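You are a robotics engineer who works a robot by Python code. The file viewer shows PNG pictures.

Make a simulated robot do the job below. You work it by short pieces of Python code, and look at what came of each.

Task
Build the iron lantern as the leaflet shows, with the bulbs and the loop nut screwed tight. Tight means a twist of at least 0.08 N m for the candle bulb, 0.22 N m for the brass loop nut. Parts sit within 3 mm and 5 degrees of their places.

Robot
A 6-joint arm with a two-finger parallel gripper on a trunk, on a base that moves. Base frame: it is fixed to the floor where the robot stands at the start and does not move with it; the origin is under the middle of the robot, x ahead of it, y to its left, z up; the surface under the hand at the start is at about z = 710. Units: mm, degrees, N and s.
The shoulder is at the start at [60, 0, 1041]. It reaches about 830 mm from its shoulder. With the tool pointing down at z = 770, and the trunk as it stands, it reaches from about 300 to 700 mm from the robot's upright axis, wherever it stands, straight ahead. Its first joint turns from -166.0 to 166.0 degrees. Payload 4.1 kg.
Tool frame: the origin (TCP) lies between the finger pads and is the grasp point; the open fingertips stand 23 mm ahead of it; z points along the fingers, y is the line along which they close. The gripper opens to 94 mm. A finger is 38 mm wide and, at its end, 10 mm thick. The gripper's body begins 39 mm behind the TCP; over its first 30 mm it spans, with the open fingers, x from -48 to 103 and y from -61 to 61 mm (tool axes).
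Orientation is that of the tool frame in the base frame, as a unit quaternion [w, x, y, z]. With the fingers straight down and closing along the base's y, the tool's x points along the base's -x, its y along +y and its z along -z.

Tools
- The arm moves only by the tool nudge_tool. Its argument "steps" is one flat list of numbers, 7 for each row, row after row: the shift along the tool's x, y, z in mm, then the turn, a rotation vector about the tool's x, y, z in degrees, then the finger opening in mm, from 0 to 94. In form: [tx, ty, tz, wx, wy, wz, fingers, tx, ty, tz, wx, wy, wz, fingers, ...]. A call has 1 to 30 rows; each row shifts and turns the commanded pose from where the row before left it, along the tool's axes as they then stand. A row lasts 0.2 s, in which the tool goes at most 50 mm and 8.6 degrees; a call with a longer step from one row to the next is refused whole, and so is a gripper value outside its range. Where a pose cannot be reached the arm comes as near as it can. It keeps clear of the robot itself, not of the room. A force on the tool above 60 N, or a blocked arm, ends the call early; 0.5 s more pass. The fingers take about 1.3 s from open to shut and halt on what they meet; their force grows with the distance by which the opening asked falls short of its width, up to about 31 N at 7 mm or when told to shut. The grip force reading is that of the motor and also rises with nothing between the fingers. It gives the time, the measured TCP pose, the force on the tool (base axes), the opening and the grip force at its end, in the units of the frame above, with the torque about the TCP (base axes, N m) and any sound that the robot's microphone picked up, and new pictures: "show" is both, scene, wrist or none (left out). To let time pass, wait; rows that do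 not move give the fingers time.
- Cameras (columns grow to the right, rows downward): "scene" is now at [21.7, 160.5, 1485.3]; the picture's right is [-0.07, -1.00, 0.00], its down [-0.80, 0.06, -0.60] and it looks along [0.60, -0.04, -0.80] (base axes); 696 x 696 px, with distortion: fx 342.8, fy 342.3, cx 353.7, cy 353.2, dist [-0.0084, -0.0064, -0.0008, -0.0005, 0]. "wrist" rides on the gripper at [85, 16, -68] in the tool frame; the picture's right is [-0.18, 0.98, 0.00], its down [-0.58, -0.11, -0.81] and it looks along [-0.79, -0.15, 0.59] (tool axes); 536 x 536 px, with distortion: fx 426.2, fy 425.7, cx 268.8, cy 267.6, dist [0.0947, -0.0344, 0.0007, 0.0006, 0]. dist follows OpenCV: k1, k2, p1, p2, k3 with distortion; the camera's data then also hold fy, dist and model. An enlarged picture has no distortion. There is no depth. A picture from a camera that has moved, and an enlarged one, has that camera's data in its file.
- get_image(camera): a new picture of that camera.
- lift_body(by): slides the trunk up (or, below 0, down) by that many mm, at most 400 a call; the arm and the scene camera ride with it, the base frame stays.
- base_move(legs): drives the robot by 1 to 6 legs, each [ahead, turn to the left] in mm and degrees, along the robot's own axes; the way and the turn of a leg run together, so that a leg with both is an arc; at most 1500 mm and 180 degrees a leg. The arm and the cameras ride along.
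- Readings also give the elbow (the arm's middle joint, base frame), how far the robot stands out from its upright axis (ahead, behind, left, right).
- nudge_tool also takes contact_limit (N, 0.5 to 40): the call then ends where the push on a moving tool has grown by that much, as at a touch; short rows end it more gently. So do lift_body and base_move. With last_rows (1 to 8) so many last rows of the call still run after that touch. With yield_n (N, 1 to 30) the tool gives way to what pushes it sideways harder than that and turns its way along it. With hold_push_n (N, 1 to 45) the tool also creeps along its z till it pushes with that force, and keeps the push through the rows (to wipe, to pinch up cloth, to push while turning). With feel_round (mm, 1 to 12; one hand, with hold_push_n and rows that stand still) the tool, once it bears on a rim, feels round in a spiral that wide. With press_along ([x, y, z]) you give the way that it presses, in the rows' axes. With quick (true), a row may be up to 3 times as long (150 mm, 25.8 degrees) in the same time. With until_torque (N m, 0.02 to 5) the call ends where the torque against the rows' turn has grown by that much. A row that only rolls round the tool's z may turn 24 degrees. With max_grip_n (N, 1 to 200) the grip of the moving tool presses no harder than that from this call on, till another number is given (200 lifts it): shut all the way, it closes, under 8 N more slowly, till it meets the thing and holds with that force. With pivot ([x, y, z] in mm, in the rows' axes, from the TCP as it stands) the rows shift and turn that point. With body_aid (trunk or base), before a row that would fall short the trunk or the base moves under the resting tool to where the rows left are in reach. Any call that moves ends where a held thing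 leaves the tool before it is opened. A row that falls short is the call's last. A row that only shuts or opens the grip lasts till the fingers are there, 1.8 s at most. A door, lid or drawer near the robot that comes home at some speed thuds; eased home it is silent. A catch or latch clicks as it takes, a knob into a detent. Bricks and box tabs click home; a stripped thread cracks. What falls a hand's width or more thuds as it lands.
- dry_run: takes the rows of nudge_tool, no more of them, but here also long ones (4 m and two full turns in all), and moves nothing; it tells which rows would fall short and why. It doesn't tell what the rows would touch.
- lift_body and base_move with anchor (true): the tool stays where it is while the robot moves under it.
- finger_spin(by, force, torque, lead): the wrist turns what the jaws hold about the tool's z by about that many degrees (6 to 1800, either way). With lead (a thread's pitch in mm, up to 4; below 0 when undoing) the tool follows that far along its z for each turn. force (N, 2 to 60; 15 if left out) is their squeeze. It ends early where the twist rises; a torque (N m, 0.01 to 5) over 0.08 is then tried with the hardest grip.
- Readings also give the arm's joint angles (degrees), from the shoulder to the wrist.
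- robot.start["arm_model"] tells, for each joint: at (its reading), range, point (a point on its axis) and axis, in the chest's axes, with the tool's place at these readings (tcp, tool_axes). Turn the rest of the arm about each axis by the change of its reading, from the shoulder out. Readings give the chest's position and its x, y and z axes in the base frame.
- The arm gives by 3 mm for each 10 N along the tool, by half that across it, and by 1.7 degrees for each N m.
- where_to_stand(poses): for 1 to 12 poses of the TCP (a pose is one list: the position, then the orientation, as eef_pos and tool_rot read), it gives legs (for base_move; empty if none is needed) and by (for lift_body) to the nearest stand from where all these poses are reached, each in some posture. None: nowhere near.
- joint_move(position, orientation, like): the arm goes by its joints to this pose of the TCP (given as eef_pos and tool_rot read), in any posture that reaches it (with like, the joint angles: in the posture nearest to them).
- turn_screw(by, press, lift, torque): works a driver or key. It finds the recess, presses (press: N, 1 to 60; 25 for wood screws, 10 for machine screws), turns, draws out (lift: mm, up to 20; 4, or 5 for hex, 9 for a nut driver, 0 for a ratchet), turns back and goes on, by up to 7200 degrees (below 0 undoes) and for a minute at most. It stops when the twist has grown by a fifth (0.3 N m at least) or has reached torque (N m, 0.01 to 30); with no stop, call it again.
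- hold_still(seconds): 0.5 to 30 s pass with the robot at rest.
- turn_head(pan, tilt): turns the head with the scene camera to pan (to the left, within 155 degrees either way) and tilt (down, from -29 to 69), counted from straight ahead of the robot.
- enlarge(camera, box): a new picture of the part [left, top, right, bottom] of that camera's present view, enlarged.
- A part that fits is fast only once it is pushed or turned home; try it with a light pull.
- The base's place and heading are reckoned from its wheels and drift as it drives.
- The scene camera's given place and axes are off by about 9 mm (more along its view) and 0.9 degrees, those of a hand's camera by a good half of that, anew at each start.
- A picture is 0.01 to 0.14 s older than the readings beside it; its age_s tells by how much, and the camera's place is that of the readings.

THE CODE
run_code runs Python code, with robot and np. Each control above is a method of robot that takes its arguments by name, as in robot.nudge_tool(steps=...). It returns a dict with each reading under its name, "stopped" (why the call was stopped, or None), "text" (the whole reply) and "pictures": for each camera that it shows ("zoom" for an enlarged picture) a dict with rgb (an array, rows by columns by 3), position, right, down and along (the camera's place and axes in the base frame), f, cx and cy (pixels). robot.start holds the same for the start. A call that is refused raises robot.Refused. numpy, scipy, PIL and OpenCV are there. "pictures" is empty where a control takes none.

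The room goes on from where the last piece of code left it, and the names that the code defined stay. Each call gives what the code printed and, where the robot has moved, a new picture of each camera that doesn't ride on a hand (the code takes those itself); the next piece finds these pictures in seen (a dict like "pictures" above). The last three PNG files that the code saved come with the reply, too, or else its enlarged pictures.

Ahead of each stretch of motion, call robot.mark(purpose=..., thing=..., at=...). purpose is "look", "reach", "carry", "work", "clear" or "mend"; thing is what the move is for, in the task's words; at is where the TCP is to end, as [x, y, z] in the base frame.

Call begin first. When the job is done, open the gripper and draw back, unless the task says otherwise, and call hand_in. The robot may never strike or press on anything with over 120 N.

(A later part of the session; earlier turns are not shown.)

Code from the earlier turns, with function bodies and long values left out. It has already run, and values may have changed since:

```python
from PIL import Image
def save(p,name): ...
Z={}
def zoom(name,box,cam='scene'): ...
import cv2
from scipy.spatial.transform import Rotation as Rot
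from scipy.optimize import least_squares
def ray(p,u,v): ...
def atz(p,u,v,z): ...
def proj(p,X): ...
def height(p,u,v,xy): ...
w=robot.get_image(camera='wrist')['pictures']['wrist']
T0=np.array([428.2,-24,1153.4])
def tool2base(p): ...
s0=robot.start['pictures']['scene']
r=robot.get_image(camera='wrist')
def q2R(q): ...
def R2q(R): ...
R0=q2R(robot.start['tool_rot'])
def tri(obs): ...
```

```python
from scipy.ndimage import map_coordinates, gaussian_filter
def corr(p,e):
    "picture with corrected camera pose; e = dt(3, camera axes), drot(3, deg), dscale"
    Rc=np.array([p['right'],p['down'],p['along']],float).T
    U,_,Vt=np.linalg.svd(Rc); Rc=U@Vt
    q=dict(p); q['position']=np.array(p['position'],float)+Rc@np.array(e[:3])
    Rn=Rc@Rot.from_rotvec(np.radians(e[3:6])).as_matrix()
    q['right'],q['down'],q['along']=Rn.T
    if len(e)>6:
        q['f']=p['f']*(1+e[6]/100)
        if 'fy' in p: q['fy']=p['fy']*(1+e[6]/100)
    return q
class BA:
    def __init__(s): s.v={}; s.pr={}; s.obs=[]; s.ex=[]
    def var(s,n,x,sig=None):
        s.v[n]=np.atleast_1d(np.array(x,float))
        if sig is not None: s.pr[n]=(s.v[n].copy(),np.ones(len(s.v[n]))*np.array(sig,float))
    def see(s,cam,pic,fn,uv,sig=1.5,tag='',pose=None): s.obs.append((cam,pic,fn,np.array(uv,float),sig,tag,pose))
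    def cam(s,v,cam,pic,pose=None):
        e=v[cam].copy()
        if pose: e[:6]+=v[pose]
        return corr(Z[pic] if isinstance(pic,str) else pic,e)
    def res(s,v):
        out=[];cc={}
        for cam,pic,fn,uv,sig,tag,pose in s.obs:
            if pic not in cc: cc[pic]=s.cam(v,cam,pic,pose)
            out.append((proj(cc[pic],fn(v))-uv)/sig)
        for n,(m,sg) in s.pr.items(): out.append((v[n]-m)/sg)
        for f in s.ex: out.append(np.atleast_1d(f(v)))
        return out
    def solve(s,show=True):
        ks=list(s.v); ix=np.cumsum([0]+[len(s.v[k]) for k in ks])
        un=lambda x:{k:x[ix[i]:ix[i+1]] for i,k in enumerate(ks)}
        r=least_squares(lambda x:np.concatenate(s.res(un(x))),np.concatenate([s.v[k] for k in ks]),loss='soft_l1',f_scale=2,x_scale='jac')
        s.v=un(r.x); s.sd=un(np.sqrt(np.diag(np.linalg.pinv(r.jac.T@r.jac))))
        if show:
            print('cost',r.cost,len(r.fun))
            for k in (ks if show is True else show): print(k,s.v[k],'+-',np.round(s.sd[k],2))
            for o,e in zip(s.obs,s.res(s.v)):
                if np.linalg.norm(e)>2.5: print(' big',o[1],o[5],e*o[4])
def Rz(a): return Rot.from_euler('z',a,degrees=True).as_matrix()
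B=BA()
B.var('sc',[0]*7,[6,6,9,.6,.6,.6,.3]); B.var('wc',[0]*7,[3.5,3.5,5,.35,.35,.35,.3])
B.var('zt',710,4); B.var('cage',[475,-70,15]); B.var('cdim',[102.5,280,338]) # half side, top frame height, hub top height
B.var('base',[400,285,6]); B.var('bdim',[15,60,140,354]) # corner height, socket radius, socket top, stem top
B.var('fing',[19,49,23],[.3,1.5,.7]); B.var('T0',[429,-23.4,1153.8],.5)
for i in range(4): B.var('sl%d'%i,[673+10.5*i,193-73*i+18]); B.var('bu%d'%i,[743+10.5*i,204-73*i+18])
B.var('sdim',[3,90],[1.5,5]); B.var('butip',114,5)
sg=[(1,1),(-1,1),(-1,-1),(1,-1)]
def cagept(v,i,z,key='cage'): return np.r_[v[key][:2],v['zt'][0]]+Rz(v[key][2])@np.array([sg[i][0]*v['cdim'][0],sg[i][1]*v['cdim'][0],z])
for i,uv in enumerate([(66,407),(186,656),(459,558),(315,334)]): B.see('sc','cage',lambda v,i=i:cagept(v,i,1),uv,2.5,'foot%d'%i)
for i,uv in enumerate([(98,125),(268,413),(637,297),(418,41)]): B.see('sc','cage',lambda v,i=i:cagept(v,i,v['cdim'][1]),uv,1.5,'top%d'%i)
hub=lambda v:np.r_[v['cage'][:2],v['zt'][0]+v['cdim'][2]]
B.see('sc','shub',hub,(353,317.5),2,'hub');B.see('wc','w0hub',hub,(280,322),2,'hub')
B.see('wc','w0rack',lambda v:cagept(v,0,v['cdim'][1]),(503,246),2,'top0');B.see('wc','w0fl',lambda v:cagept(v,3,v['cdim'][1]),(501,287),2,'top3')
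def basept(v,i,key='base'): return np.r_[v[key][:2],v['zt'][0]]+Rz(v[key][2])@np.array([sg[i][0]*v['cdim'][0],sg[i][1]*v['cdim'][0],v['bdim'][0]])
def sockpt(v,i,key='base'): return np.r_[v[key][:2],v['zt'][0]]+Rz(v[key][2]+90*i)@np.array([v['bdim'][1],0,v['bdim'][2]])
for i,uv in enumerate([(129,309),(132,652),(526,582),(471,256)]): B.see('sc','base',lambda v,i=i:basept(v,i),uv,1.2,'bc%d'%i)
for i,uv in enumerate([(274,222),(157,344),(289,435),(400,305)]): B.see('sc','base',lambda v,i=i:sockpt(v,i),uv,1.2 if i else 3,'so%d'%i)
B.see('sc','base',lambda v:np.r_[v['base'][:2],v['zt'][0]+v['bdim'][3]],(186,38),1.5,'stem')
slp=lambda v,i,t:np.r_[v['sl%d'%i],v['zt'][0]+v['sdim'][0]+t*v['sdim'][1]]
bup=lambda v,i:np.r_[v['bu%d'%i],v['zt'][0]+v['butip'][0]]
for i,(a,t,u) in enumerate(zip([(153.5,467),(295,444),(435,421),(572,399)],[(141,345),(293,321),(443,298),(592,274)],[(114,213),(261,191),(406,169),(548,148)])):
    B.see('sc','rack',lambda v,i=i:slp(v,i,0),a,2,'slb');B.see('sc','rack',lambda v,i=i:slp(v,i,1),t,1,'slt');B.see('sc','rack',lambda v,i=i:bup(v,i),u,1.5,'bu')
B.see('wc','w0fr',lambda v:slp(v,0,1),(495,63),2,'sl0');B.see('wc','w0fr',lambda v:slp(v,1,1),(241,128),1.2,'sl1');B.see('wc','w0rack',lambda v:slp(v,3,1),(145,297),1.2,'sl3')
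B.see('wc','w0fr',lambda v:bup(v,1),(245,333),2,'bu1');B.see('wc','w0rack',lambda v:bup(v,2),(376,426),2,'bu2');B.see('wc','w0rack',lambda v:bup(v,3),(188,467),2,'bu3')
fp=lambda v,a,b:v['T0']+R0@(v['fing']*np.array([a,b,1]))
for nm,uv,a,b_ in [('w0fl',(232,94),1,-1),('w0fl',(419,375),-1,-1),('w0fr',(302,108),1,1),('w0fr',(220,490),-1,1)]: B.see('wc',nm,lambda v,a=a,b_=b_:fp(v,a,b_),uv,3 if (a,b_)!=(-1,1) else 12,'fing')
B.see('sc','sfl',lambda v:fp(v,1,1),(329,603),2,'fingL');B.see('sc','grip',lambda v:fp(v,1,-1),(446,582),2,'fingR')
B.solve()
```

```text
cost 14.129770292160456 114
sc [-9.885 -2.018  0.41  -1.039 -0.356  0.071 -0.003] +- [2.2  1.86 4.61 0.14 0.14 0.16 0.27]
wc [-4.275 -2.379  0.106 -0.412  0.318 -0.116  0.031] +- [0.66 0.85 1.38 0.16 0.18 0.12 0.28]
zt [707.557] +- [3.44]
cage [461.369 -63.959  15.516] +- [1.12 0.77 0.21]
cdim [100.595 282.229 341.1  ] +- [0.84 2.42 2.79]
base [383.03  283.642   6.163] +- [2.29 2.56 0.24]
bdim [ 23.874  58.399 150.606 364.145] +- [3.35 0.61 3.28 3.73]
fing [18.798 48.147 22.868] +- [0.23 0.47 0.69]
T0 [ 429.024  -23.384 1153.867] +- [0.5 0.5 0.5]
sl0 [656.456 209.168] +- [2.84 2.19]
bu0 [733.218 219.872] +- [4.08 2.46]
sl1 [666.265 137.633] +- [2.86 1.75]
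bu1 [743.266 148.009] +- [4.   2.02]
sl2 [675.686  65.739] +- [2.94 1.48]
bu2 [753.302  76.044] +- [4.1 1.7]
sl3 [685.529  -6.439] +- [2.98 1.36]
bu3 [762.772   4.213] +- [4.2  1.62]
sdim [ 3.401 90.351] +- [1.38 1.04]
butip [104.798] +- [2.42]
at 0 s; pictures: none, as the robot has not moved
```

```python
AM=robot.start['arm_model']; JI=[0,1,3,4,5,6]
AT=np.array(AM['at']); PT=np.array(AM['point']); AX=np.array(AM['axis']); RG=np.array(AM['range'])[JI]
def fk(q,cz=1041.,full=False):
    R=np.eye(3); t=np.zeros(3); fr=[]
    for j,a in zip(JI,q):
        Rj=Rot.from_rotvec(AX[j]/np.linalg.norm(AX[j])*np.radians(a-AT[j])).as_matrix()
        t=t+R@(PT[j]-Rj@PT[j]); R=R@Rj; fr.append((R,t+[0,0,cz]))
    P=R@np.array(AM['tcp'])+t+[0,0,cz]; Rt=R@np.array(AM['tool_axes']).T
    return (P,Rt,fr) if full else (P,Rt)
def ik(P,R,q0,cz=1041.):
    def f(q):
        p,r=fk(q,cz); return np.r_[p-P,np.degrees(Rot.from_matrix(r.T@R).as_rotvec())*3,(q-q0)*1e-3]
    r=least_squares(f,np.array(q0,float),method='lm'); return r.x,np.linalg.norm(r.fun[:6])
def ori(lean_dir,alpha):
    "tool +x and the wrist lean toward azimuth lean_dir; alpha from upright"
    return Rz(lean_dir)@Rot.from_euler('y',alpha,degrees=True).as_matrix()@np.diag([1.,-1,-1])
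print(ori(180,0),ori(180,30))
g=corr(Z['grip'],B.v['sc']); T0=B.v['T0']
def onplane(p,u,v,n,P0):
    o,d=ray(p,u,v); return o+d*((np.array(P0)-o)@n)/(d@n)
print('rail',[atz(g,*uv,T0[2]+39)-T0 for uv in [(186,441),(527,426)]])
for dz in (90,95,100): print(dz,[np.round(atz(g,*uv,T0[2]+dz)-T0)[:2] for uv in [(186,160),(232,281),(594,253)]])
for dz in (50,55,60): print(dz,[np.round(atz(g,*uv,T0[2]+dz)-T0)[:2] for uv in [(163,268),(207,378),(553,360)]])
a=corr(Z['arm'],B.v['sc']); s=corr(s0,B.v['sc'])
W=PT[5]+[0,0,1041]; E=PT[3]+[0,0,1041]
for h in (35,40,45,50): print(h,proj(a,W+AX[5]*h),proj(a,W+AX[5]*h+[0,0,40]),proj(a,W+AX[5]*h+[0,0,-40]))
for h in (50,60,70): print(h,proj(s,E+AX[5]*h),proj(s,E+AX[5]*h+[0,0,50]),proj(s,E+AX[5]*h+[0,0,-50]))
for uv in [(275,300),(380,420),(500,520),(505,600),(330,115),(540,220)]: print(uv,onplane(a,*uv,AX[5],W+AX[5]*45)-W)
```

```text
[[-1.  0.  0.]
 [ 0.  1.  0.]
 [ 0.  0. -1.]] [[-0.866  0.     0.5  ]
 [ 0.     1.    -0.   ]
 [-0.5    0.    -0.866]]
rail [array([-24.587,  47.12 ,  39.   ]), array([-25.373, -48.696,  39.   ])]
90 [array([29., 46.]), array([-29.,  47.]), array([-24., -47.])]
95 [array([20., 49.]), array([-36.,  50.]), array([-32., -43.])]
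100 [array([11., 52.]), array([-44.,  53.]), array([-39., -38.])]
50 [array([42., 41.]), array([-12.,  41.]), array([-11., -57.])]
55 [array([34., 44.]), array([-19.,  43.]), array([-18., -52.])]
60 [array([26., 47.]), array([-26.,  46.]), array([-25., -48.])]
35 [228.654 189.213] [263.429  48.808] [199.465 307.067]
40 [214.434 189.351] [247.849  48.959] [186.387 307.194]
45 [200.214 189.488] [232.268  49.109] [173.309 307.32 ]
50 [185.995 189.626] [216.688  49.26 ] [160.231 307.447]
50 [615.243 382.889] [704.636 305.392] [561.683 428.461]
60 [593.445 383.177] [676.091 305.542] [544.256 428.714]
70 [571.525 383.456] [647.103 305.723] [526.778 428.956]
(275, 300) [-95.674  51.041   8.066]
(380, 420) [-180.92    56.345   20.491]
(500, 520) [-239.155   59.968   34.021]
(505, 600) [-252.487   60.798   25.914]
(330, 115) [-95.09   51.005  53.269]
(540, 220) [-206.85    57.958   72.999]
at 0 s; pictures: none, as the robot has not moved
```

```python
from scipy.spatial.transform import Slerp
S={'P':T0.copy(),'R':R0.copy(),'g':94.,'last':robot.start}
LOG=[]
def upd(r,quiet=False):
    S['last']=r; S['P']=np.array(r['eef_pos'],float); S['R']=q2R(r['tool_rot']); LOG.append({k:v for k,v in r.items() if k!='pictures'})
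    if not quiet:
        known=('t:','eef_pos','tool_rot','wrist_force','ft_torque','grip_width','gripper_force','joint angles','elbow','trunk travel','robot x','stands out','chest','head pan')
        ex=[l for l in r['text'].split('\n') if not l.startswith(known)]
        print('t',r['t'],'P',r['eef_pos'],'F',r['wrist_force'],'T',r['ft_torque'],'w',r['grip_width'],'gf',r['gripper_force'],'q',r['joint angles'],'cz',r['chest position'][2],'stop:',r['stopped'],ex)
    return r
def qnow(): return np.array(S['last']['joint angles'])[JI]
def lerp(a,b,t):
    return (a[0]+(b[0]-a[0])*t, a[1]@Rot.from_rotvec(Rot.from_matrix(a[1].T@b[1]).as_rotvec()*t).as_matrix(), a[2]+(b[2]-a[2])*t)
def ang(A,Bm): return np.degrees(np.linalg.norm(Rot.from_matrix(A.T@Bm).as_rotvec()))
def plan(wps,v=42,w=7.8,blend=30,start=None,ease=True):
    W=[start or (S['P'],S['R'],S['g'])]+[(np.array(p,float),r,float(g)) for p,r,g in wps]
    D=[W[0]]
    for i in range(1,len(W)):
        if i<len(W)-1:
            f0=min(.5,blend/max(1e-6,np.linalg.norm(W[i][0]-W[i-1][0]))); f1=min(.5,blend/max(1e-6,np.linalg.norm(W[i+1][0]-W[i][0])))
            a=lerp(W[i],W[i-1],f0); c=lerp(W[i],W[i+1],f1); s_=D[-1]
            D+=[lerp(s_,a,t) for t in np.linspace(0,1,11)[1:]]
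            D+=[lerp(lerp(a,W[i],t),lerp(W[i],c,t),t) for t in np.linspace(0,1,13)[1:]]
        else:
            s_=D[-1]; D+=[lerp(s_,W[i],t) for t in np.linspace(0,1,11)[1:]]
    c=np.r_[0,np.cumsum([max(np.linalg.norm(b[0]-a[0])/v,ang(a[1],b[1])/w,1e-9) for a,b in zip(D,D[1:])])]
    L=c[-1]; n=1
    while True:
        wt=np.array([min(1,.4*(i+1),.33*(n-i)) for i in range(n)]) if ease else np.ones(n)
        if wt.sum()>=L-1e-6: break
        n+=1
    out=[D[0]]
    for s_ in np.cumsum(wt)/wt.sum()*L:
        j=min(len(c)-2,max(0,np.searchsorted(c,s_)-1)); out.append(lerp(D[j],D[j+1],min(1,(s_-c[j])/(c[j+1]-c[j]))))
    out[-1]=W[-1]
    return out
def rows(ps):
    o=[]
    for a,b in zip(ps,ps[1:]):
        o.append([float(x) for x in np.r_[a[1].T@(b[0]-a[0]),np.degrees(Rot.from_matrix(a[1].T@b[1]).as_rotvec()),np.clip(b[2],0,94)]])
    return o
def run(ps,quiet=False,**kw):
    rw=rows(ps)
    for i in range(0,len(rw),30):
        r=robot.nudge_tool(steps=sum(rw[i:i+30],[]),**kw); S['g']=rw[min(len(rw),i+30)-1][6]; upd(r,quiet)
        if r['stopped']: break
    S['cmd']=ps[-1]
    if not quiet: print('   err',S['P']-ps[-1][0],np.degrees(Rot.from_matrix(S['R']@ps[-1][1].T).as_rotvec()))
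    return r
def go(wps,v=42,w=7.8,blend=30,quiet=False,ease=True,**kw): return run(plan(wps,v,w,blend,ease=ease),quiet,**kw)
def grip(g,**kw):
    r=robot.nudge_tool(steps=[0,0,0,0,0,0,float(g)],**kw); S['g']=float(g); return upd(r)
POSE={}
def snap(name,cam='wrist'):
    Z[name]=robot.get_image(camera=cam)['pictures'][cam]; POSE[name]=(S['P'].copy(),S['R'].copy(),S['last']['grip_width']); return Z[name]
def mark(purpose,thing,at): robot.mark(purpose=purpose,thing=thing,at=[float(x) for x in at])
mark('reach','cage',[461.4,-64,1040])
go([([461.4,-64,1092],ori(195.5,0),80)])
p=snap('w1'); save(p,'w.png')
print(S['last']['tool_rot'], S['R'].T@(p['position']-S['P']), S['R'].T@np.array([p['right'],p['down'],p['along']]).T, fk(qnow())[0])
```

```text
t 1.2 P [462.0, -64.2, 1092.6] F [0.7, -0.4, 0.1] T [0.04, 0.0, 0.0] w 80.1 gf 0.1 q [9.1, 7.5, 0.0, 101.7, 0.3, 70.7, -24.6] cz 1041.6 stop: None ["joints allow a turn about the tool's z of: [190.0, -140.0]"]
   err [ 0.6 -0.2  0.6] [ 0.243 -0.083 -0.099]
[0.001, -0.134, 0.991, 0.002] [ 85.003  15.627 -68.757] [[-0.183 -0.582 -0.792]
 [ 0.983 -0.108 -0.148]
 [ 0.001 -0.806  0.592]] [ 461.969  -63.618 1092.297]
at 1 s; pictures: scene, w.png
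```

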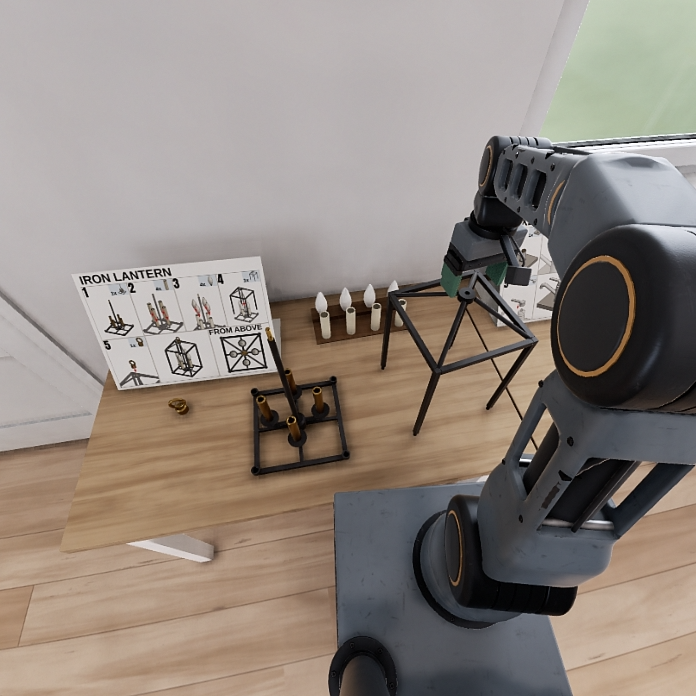

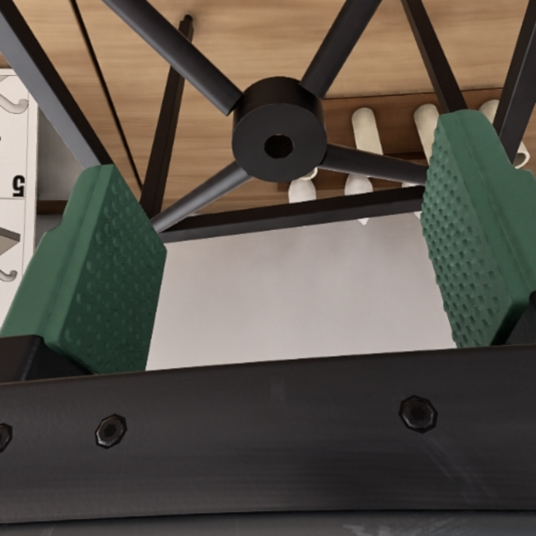

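```python
zoom('w1hub',[220,70,380,230],'wrist');zoom('w1fl',[70,140,200,270],'wrist'); zoom('w1fr',[400,95,530,225],'wrist')
c=B.cam(B.v,'wc','w1hub'); print(proj(c,hub(B.v)),proj(c,bup(B.v,2)))
print(seen['scene']['position'],seen['scene']['along'].tolist(),s0['along'].tolist())
```

```text
[207.066 248.681] [484.746 510.916]
[  21.6  160.6 1485.3] [0.6012, -0.0439, -0.7979] [0.6012, -0.0438, -0.7979]
at 1 s; pictures: 030_zoom.png, 031_zoom.png, 032_zoom.png
```

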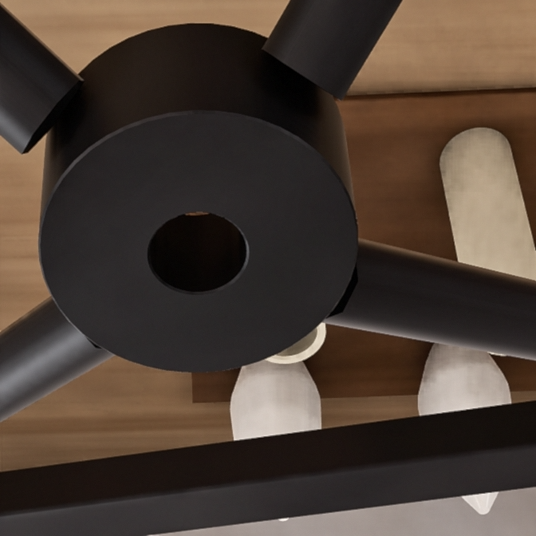

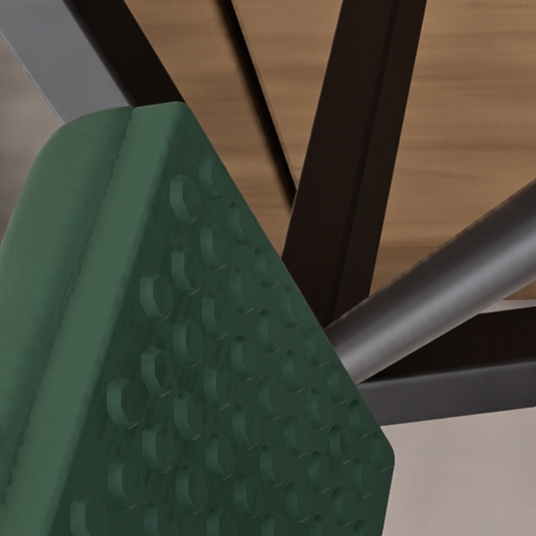

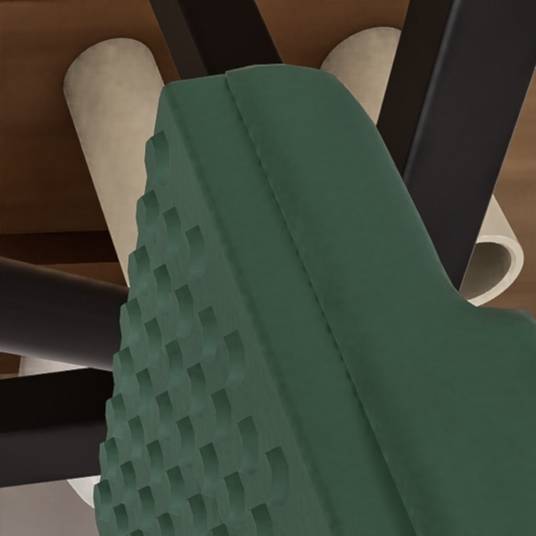

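```python
CS=[(R0.T@(w['position']-np.array(robot.start['eef_pos'])),R0.T@np.array([w['right'],w['down'],w['along']]).T)]
def camR(p):
    U,_,Vt=np.linalg.svd(np.array([p['right'],p['down'],p['along']],float).T); return U@Vt
def c0(): return np.clip(np.mean([c[0] for c in CS],0),[84.5,15.5,-68.5],[85.5,16.5,-67.5]),Rot.from_matrix([c[1] for c in CS]).mean().as_matrix()
def tcp_of(p):
    if isinstance(p,str): p=Z[p]
    t,Rc=C0; R=camR(p)@Rc.T; return p['position']-R@t,R
def refine():
    global C0
    p=robot.get_image(camera='wrist')['pictures']['wrist']; r=S['last']; R=q2R(r['tool_rot'])
    t=R.T@(p['position']-np.array(r['eef_pos']))
    if np.linalg.norm(t-[85,16,-68])<3: CS.append((t,R.T@camR(p)))
    if not S.get('freeze'): C0=c0()
    S['P'],S['R']=tcp_of(p); S['pic']=p; return p
refine(); print(C0,S['P'],tcp_of('w0')[0])
def run(ps,quiet=False,**kw):
    rw=rows(ps)
    for i in range(0,len(rw),30):
        r=robot.nudge_tool(steps=sum(rw[i:i+30],[]),**kw); S['g']=rw[min(len(rw),i+30)-1][6]; upd(r,quiet)
        if r['stopped']: break
    S['cmd']=ps[-1]; refine()
    if not quiet: print('   at',S['P'],'err',S['P']-ps[-1][0],np.degrees(Rot.from_matrix(S['R']@ps[-1][1].T).as_rotvec()))
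    return r
def grip(g,**kw):
    P=S['P'].copy(); r=robot.nudge_tool(steps=[0,0,0,0,0,0,float(g)],**kw); S['g']=float(g); upd(r); refine(); print('   moved',S['P']-P); return r
def intool(pic,x):
    P,R=tcp_of(pic); return P+R@np.array(x,float)
def fpt(v,pic,a,b,wd): return intool(pic,[a*v['fing'][0],b*(v['fing'][1]-47+wd/2),v['fing'][2]])
B.pr['T0']=(tcp_of('w0')[0],np.ones(3)*.1)
B.see('wc','w1hub',hub,(198.5,253.5),1.2,'hub'); B.see('wc','w1hub',lambda v:bup(v,2),(483,512),2,'bu2'); B.see('wc','w1hub',lambda v:bup(v,3),(284,518),2,'bu3')
for nm,uv,a,b_ in [('w1fl',(183,100),1,-1),('w1fl',(396,455),-1,-1),('w1fr',(164,82),1,1)]: B.see('wc',nm,lambda v,a=a,b_=b_:fpt(v,'w1',a,b_,80),uv,3,'fing')
B.solve(['sc','wc','zt','cage','cdim','base','bdim','fing','bu3'])
print(hub(B.v))
```

```text
(array([ 84.652,  16.5  , -68.5  ]), array([[-0.184, -0.582, -0.792],
       [ 0.983, -0.108, -0.149],
       [ 0.001, -0.806,  0.592]])) [ 461.872  -65.125 1092.828] [ 428.568  -23.117 1154.125]
cost 17.040026505448715 126
sc [-9.895 -0.148 -0.013 -0.881 -0.393  0.043 -0.098] +- [1.73 1.63 4.07 0.11 0.13 0.14 0.27]
wc [-4.085 -2.935 -0.433 -0.622  0.316 -0.161  0.112] +- [0.34 0.64 1.2  0.12 0.14 0.1  0.28]
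zt [706.376] +- [2.47]
cage [462.588 -64.405  15.595] +- [0.51 0.15 0.19]
cdim [101.158 282.411 341.193] +- [0.61 2.02 2.33]
base [384.701 284.748   6.218] +- [1.9  2.08 0.21]
bdim [ 21.994  58.772 148.761 362.946] +- [3.24 0.52 3.17 3.33]
fing [18.861 48.105 22.819] +- [0.2  0.39 0.69]
bu3 [765.488   4.408] +- [2.35 1.25]
[ 462.588  -64.405 1047.569]
at 1 s; pictures: none, as the robot has not moved
```

```python
go([([462.6,-64.4,1040],ori(195.6,0),68)],v=25)
grip(0)
save(S['pic'],'w.png'); zoom('t',[430,230,540,340]); save(Z['t'],'z.png')
```

```text
t 2.5 P [462.6, -61.9, 1040.2] F [-0.5, -0.3, 0.7] T [0.02, -0.02, -0.01] w 69.5 gf 0.0 q [8.7, 10.3, 0.0, 107.5, -0.3, 62.0, -24.0] cz 1041.6 stop: None ["joints allow a turn about the tool's z of: [190.0, -140.0]"]
   at [ 461.047  -63.139 1039.936] err [-1.553  1.261 -0.064] [-0.287 -0.113 -0.16 ]
t 3.7 P [462.5, -62.0, 1040.0] F [-4.0, -0.6, 0.1] T [0.0, -0.02, 0.02] w 50.3 gf 30.7 q [8.8, 10.4, 0.0, 107.4, -0.3, 62.0, -24.4] cz 1041.6 stop: None ['mean force: [-1.31, -0.52, 0.05]', "joints allow a turn about the tool's z of: [190.0, -140.0]"]
   moved [ 1.472  0.775 -0.615]
at 4 s; pictures: scene, w.png, z.png
```

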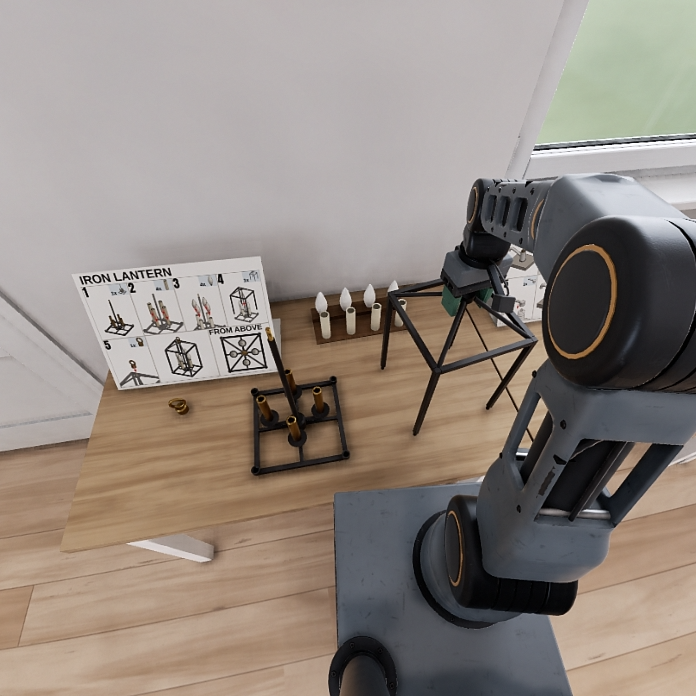

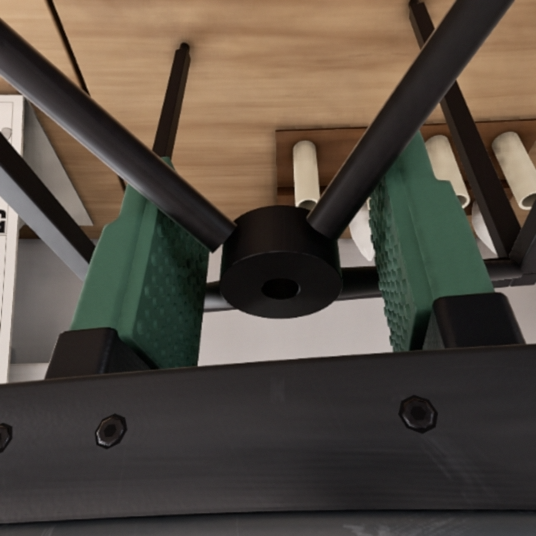

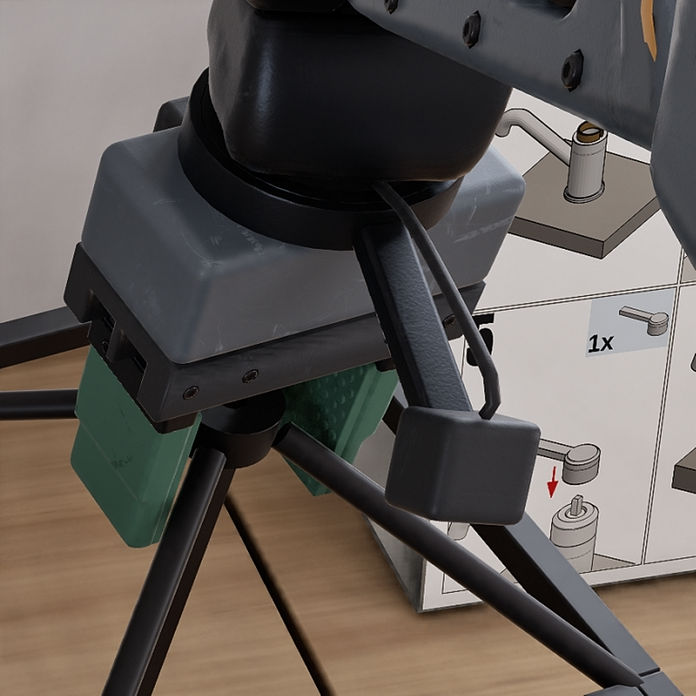

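```python
snap('w2'); zoom('w2hub',[205,190,355,340],'wrist'); zoom('w2rack',[260,110,536,290],'wrist')
mark('carry','cage',[455,-222,1040])
go([([462.5,-63,1068],ori(195.6,0),0),([455,-222,1068],ori(186.2,0),0),([455,-222,1047],ori(186.2,0),0)],v=28,blend=18)
snap('w3'); save(Z['w3'],'w.png'); zoom('w3hub',[205,190,355,340],'wrist'); 
Image.fromarray(np.hstack([Z['w2hub']['rgb'],Z['w3hub']['rgb']])).save('z.png')
```

```text
t 6.1 P [456.2, -223.8, 1046.2] F [0.4, 0.6, -8.9] T [0.01, -0.01, 0.0] w 50.1 gf 30.7 q [29.4, 18.2, 0.0, 95.6, 0.0, 66.6, -35.6] cz 1041.6 stop: None ["joints allow a turn about the tool's z of: [200.0, -130.0]"]
   at [ 455.955 -223.717 1046.301] err [ 0.955 -1.717 -0.699] [ 0.208  0.314 -0.02 ]
at 6 s; pictures: scene, w.png, z.png
```

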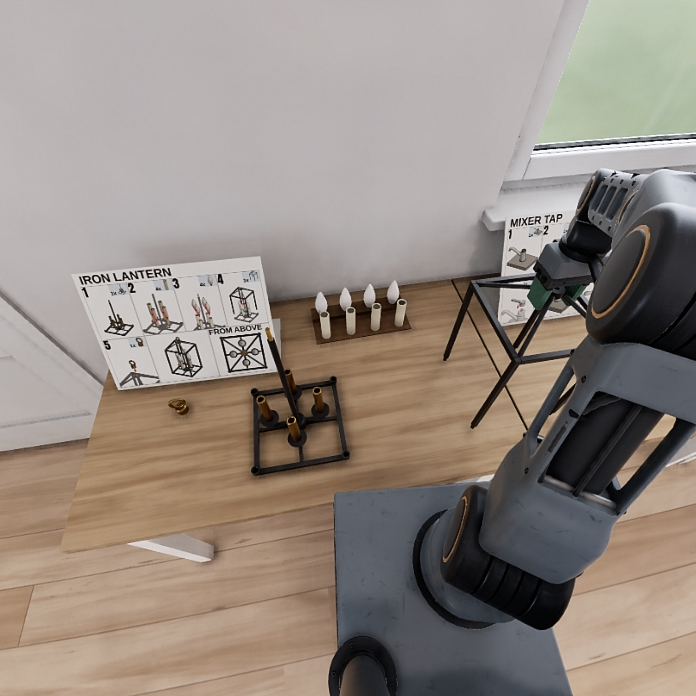

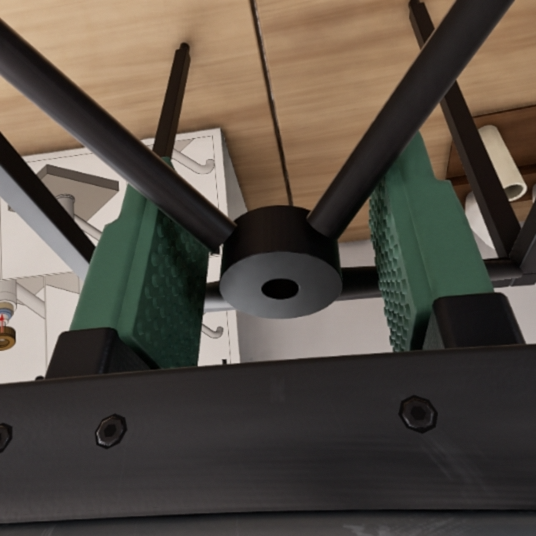

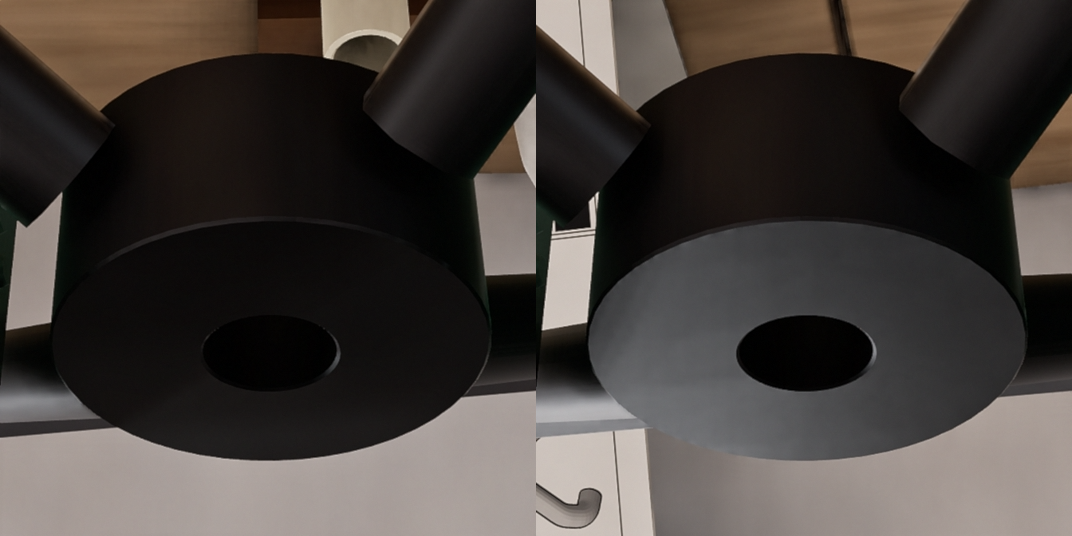

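```python
go([(S['P']+[0,0,-11],S['R'],0)],v=1.6,ease=False,contact_limit=6)
save(Z['w2rack'],'z.png'); zoom('rack2',[300,255,420,375]); save(Z['rack2'],'r.png')
```

```text
t 8.0 P [454.5, -222.1, 1040.8] F [-0.5, 0.5, -7.7] T [-0.07, -0.08, 0.0] w 50.1 gf 30.5 q [29.4, 18.2, 0.0, 96.5, -0.1, 65.4, -35.5] cz 1041.5 stop: stopped in row 7: the force on the tool changed by as much as was asked; the commanded pose now lies on the row's line, as far along as the tool got ["joints allow a turn about the tool's z of: [200.0, -130.0]", "stopped in row 7: the force on the tool changed by as much as was asked; the commanded pose now lies on the row's line, as far along as the tool got"]
   at [ 454.765 -222.19  1040.219] err [-1.191  1.526  4.918] [-0.118 -0.007  0.026]
at 8 s; pictures: scene, z.png, r.png
```

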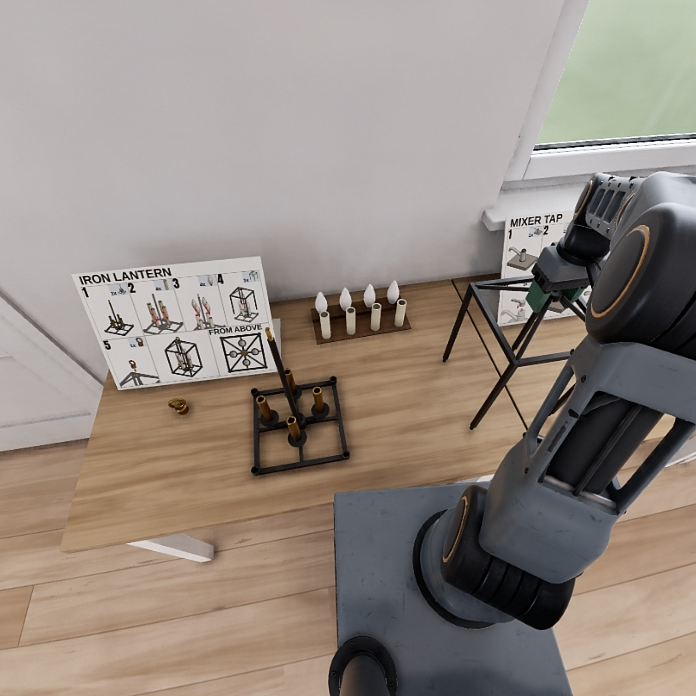

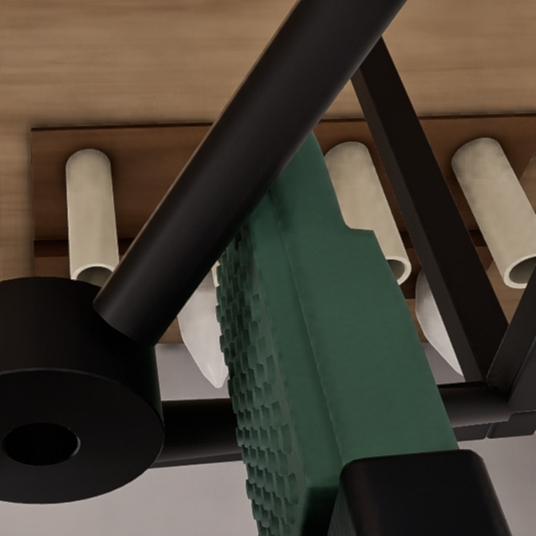

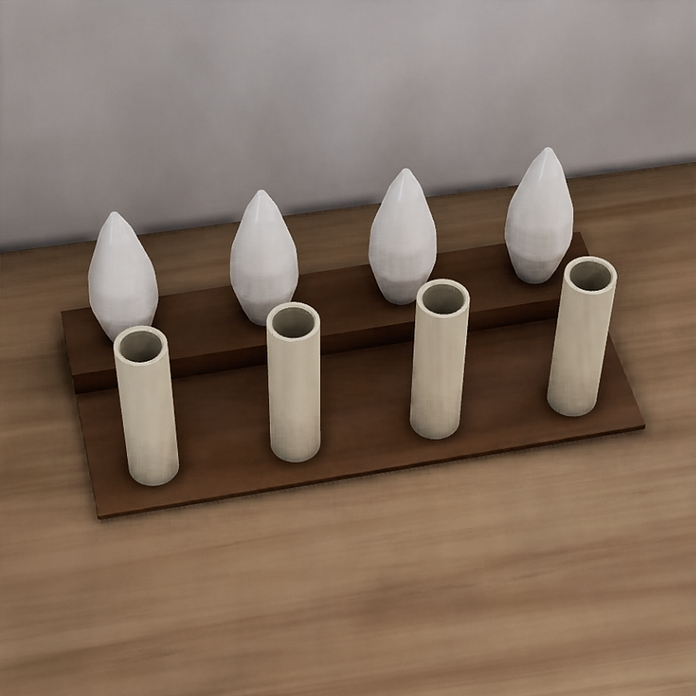

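```python
zoom('a_s',[520,225,600,305]); zoom('a_w',[170,110,260,200],'wrist')
mark('clear','cage',[455,-222,1100])
P_=S['P'].copy(); R_=S['R'].copy()
r=robot.nudge_tool(steps=[0,0,1.2,0,0,0,0, 0,0,0,0,0,0,70]); S['g']=70; upd(r); refine(); print(S['P']-P_,np.degrees(Rot.from_matrix(S['R']@R_.T).as_rotvec()))
zoom('b_s',[520,225,600,305]); zoom('b_w',[170,110,260,200],'wrist')
def gray(p): return cv2.cvtColor(p['rgb'],cv2.COLOR_RGB2GRAY).astype(np.float32)
def shift(a,b_,box):
    l,t,r_,bt=box; A=gray(Z[a])[t:bt,l:r_]; Bb=gray(Z[b_]); m=cv2.matchTemplate(Bb,A,cv2.TM_CCOEFF_NORMED); _,mx,_,(x,y)=cv2.minMaxLoc(m)
    dx=(m[y,x-1]-m[y,x+1])/(2*(m[y,x-1]-2*m[y,x]+m[y,x+1])); dy=(m[y-1,x]-m[y+1,x])/(2*(m[y-1,x]-2*m[y,x]+m[y+1,x]))
    return np.array([x+dx-l,y+dy-t]),mx
print('scene',shift('a_s','b_s',[130,250,330,450]),'pred',proj(Z['b_s'],intool('b_w',[0,48,-70]))-proj(Z['a_s'],intool('a_w',[0,48,-70])),'cmd',proj(Z['a_s'],intool('a_w',[0,48,-68.8]))-proj(Z['a_s'],intool('a_w',[0,48,-70])))
X=atz(Z['a_w'],200,220,720); print('wrist',shift('a_w','b_w',[100,90,340,350]),'pred',proj(Z['b_w'],X)-[200,220],'cmd',proj(Z['a_w'],X+[0,0,1.2])-[200,220])
Image.fromarray(np.hstack([Z['a_s']['rgb'],Z['b_s']['rgb']])).save('z.png')
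```

```text
t 8.8 P [455.3, -223.2, 1038.7] F [0.1, -0.1, -0.5] T [0.03, -0.03, 0.0] w 70.6 gf 0.1 q [29.4, 18.4, 0.0, 96.6, -0.1, 65.2, -35.5] cz 1041.6 stop: None ["joints allow a turn about the tool's z of: [200.0, -130.0]"]
[ 0.657 -0.675  0.018] [ 0.018 -0.141 -0.057]
scene (array([-0.983,  0.853], dtype=float32), 0.9736079573631287) pred [ 2.567 -2.282] cmd [-2.588  4.86 ]
wrist (array([ 2.303, -2.401], dtype=float32), 0.9925663471221924) pred [ 1.849 -7.831] cmd [-0.776  4.02 ]
at 9 s; pictures: scene, z.png
```

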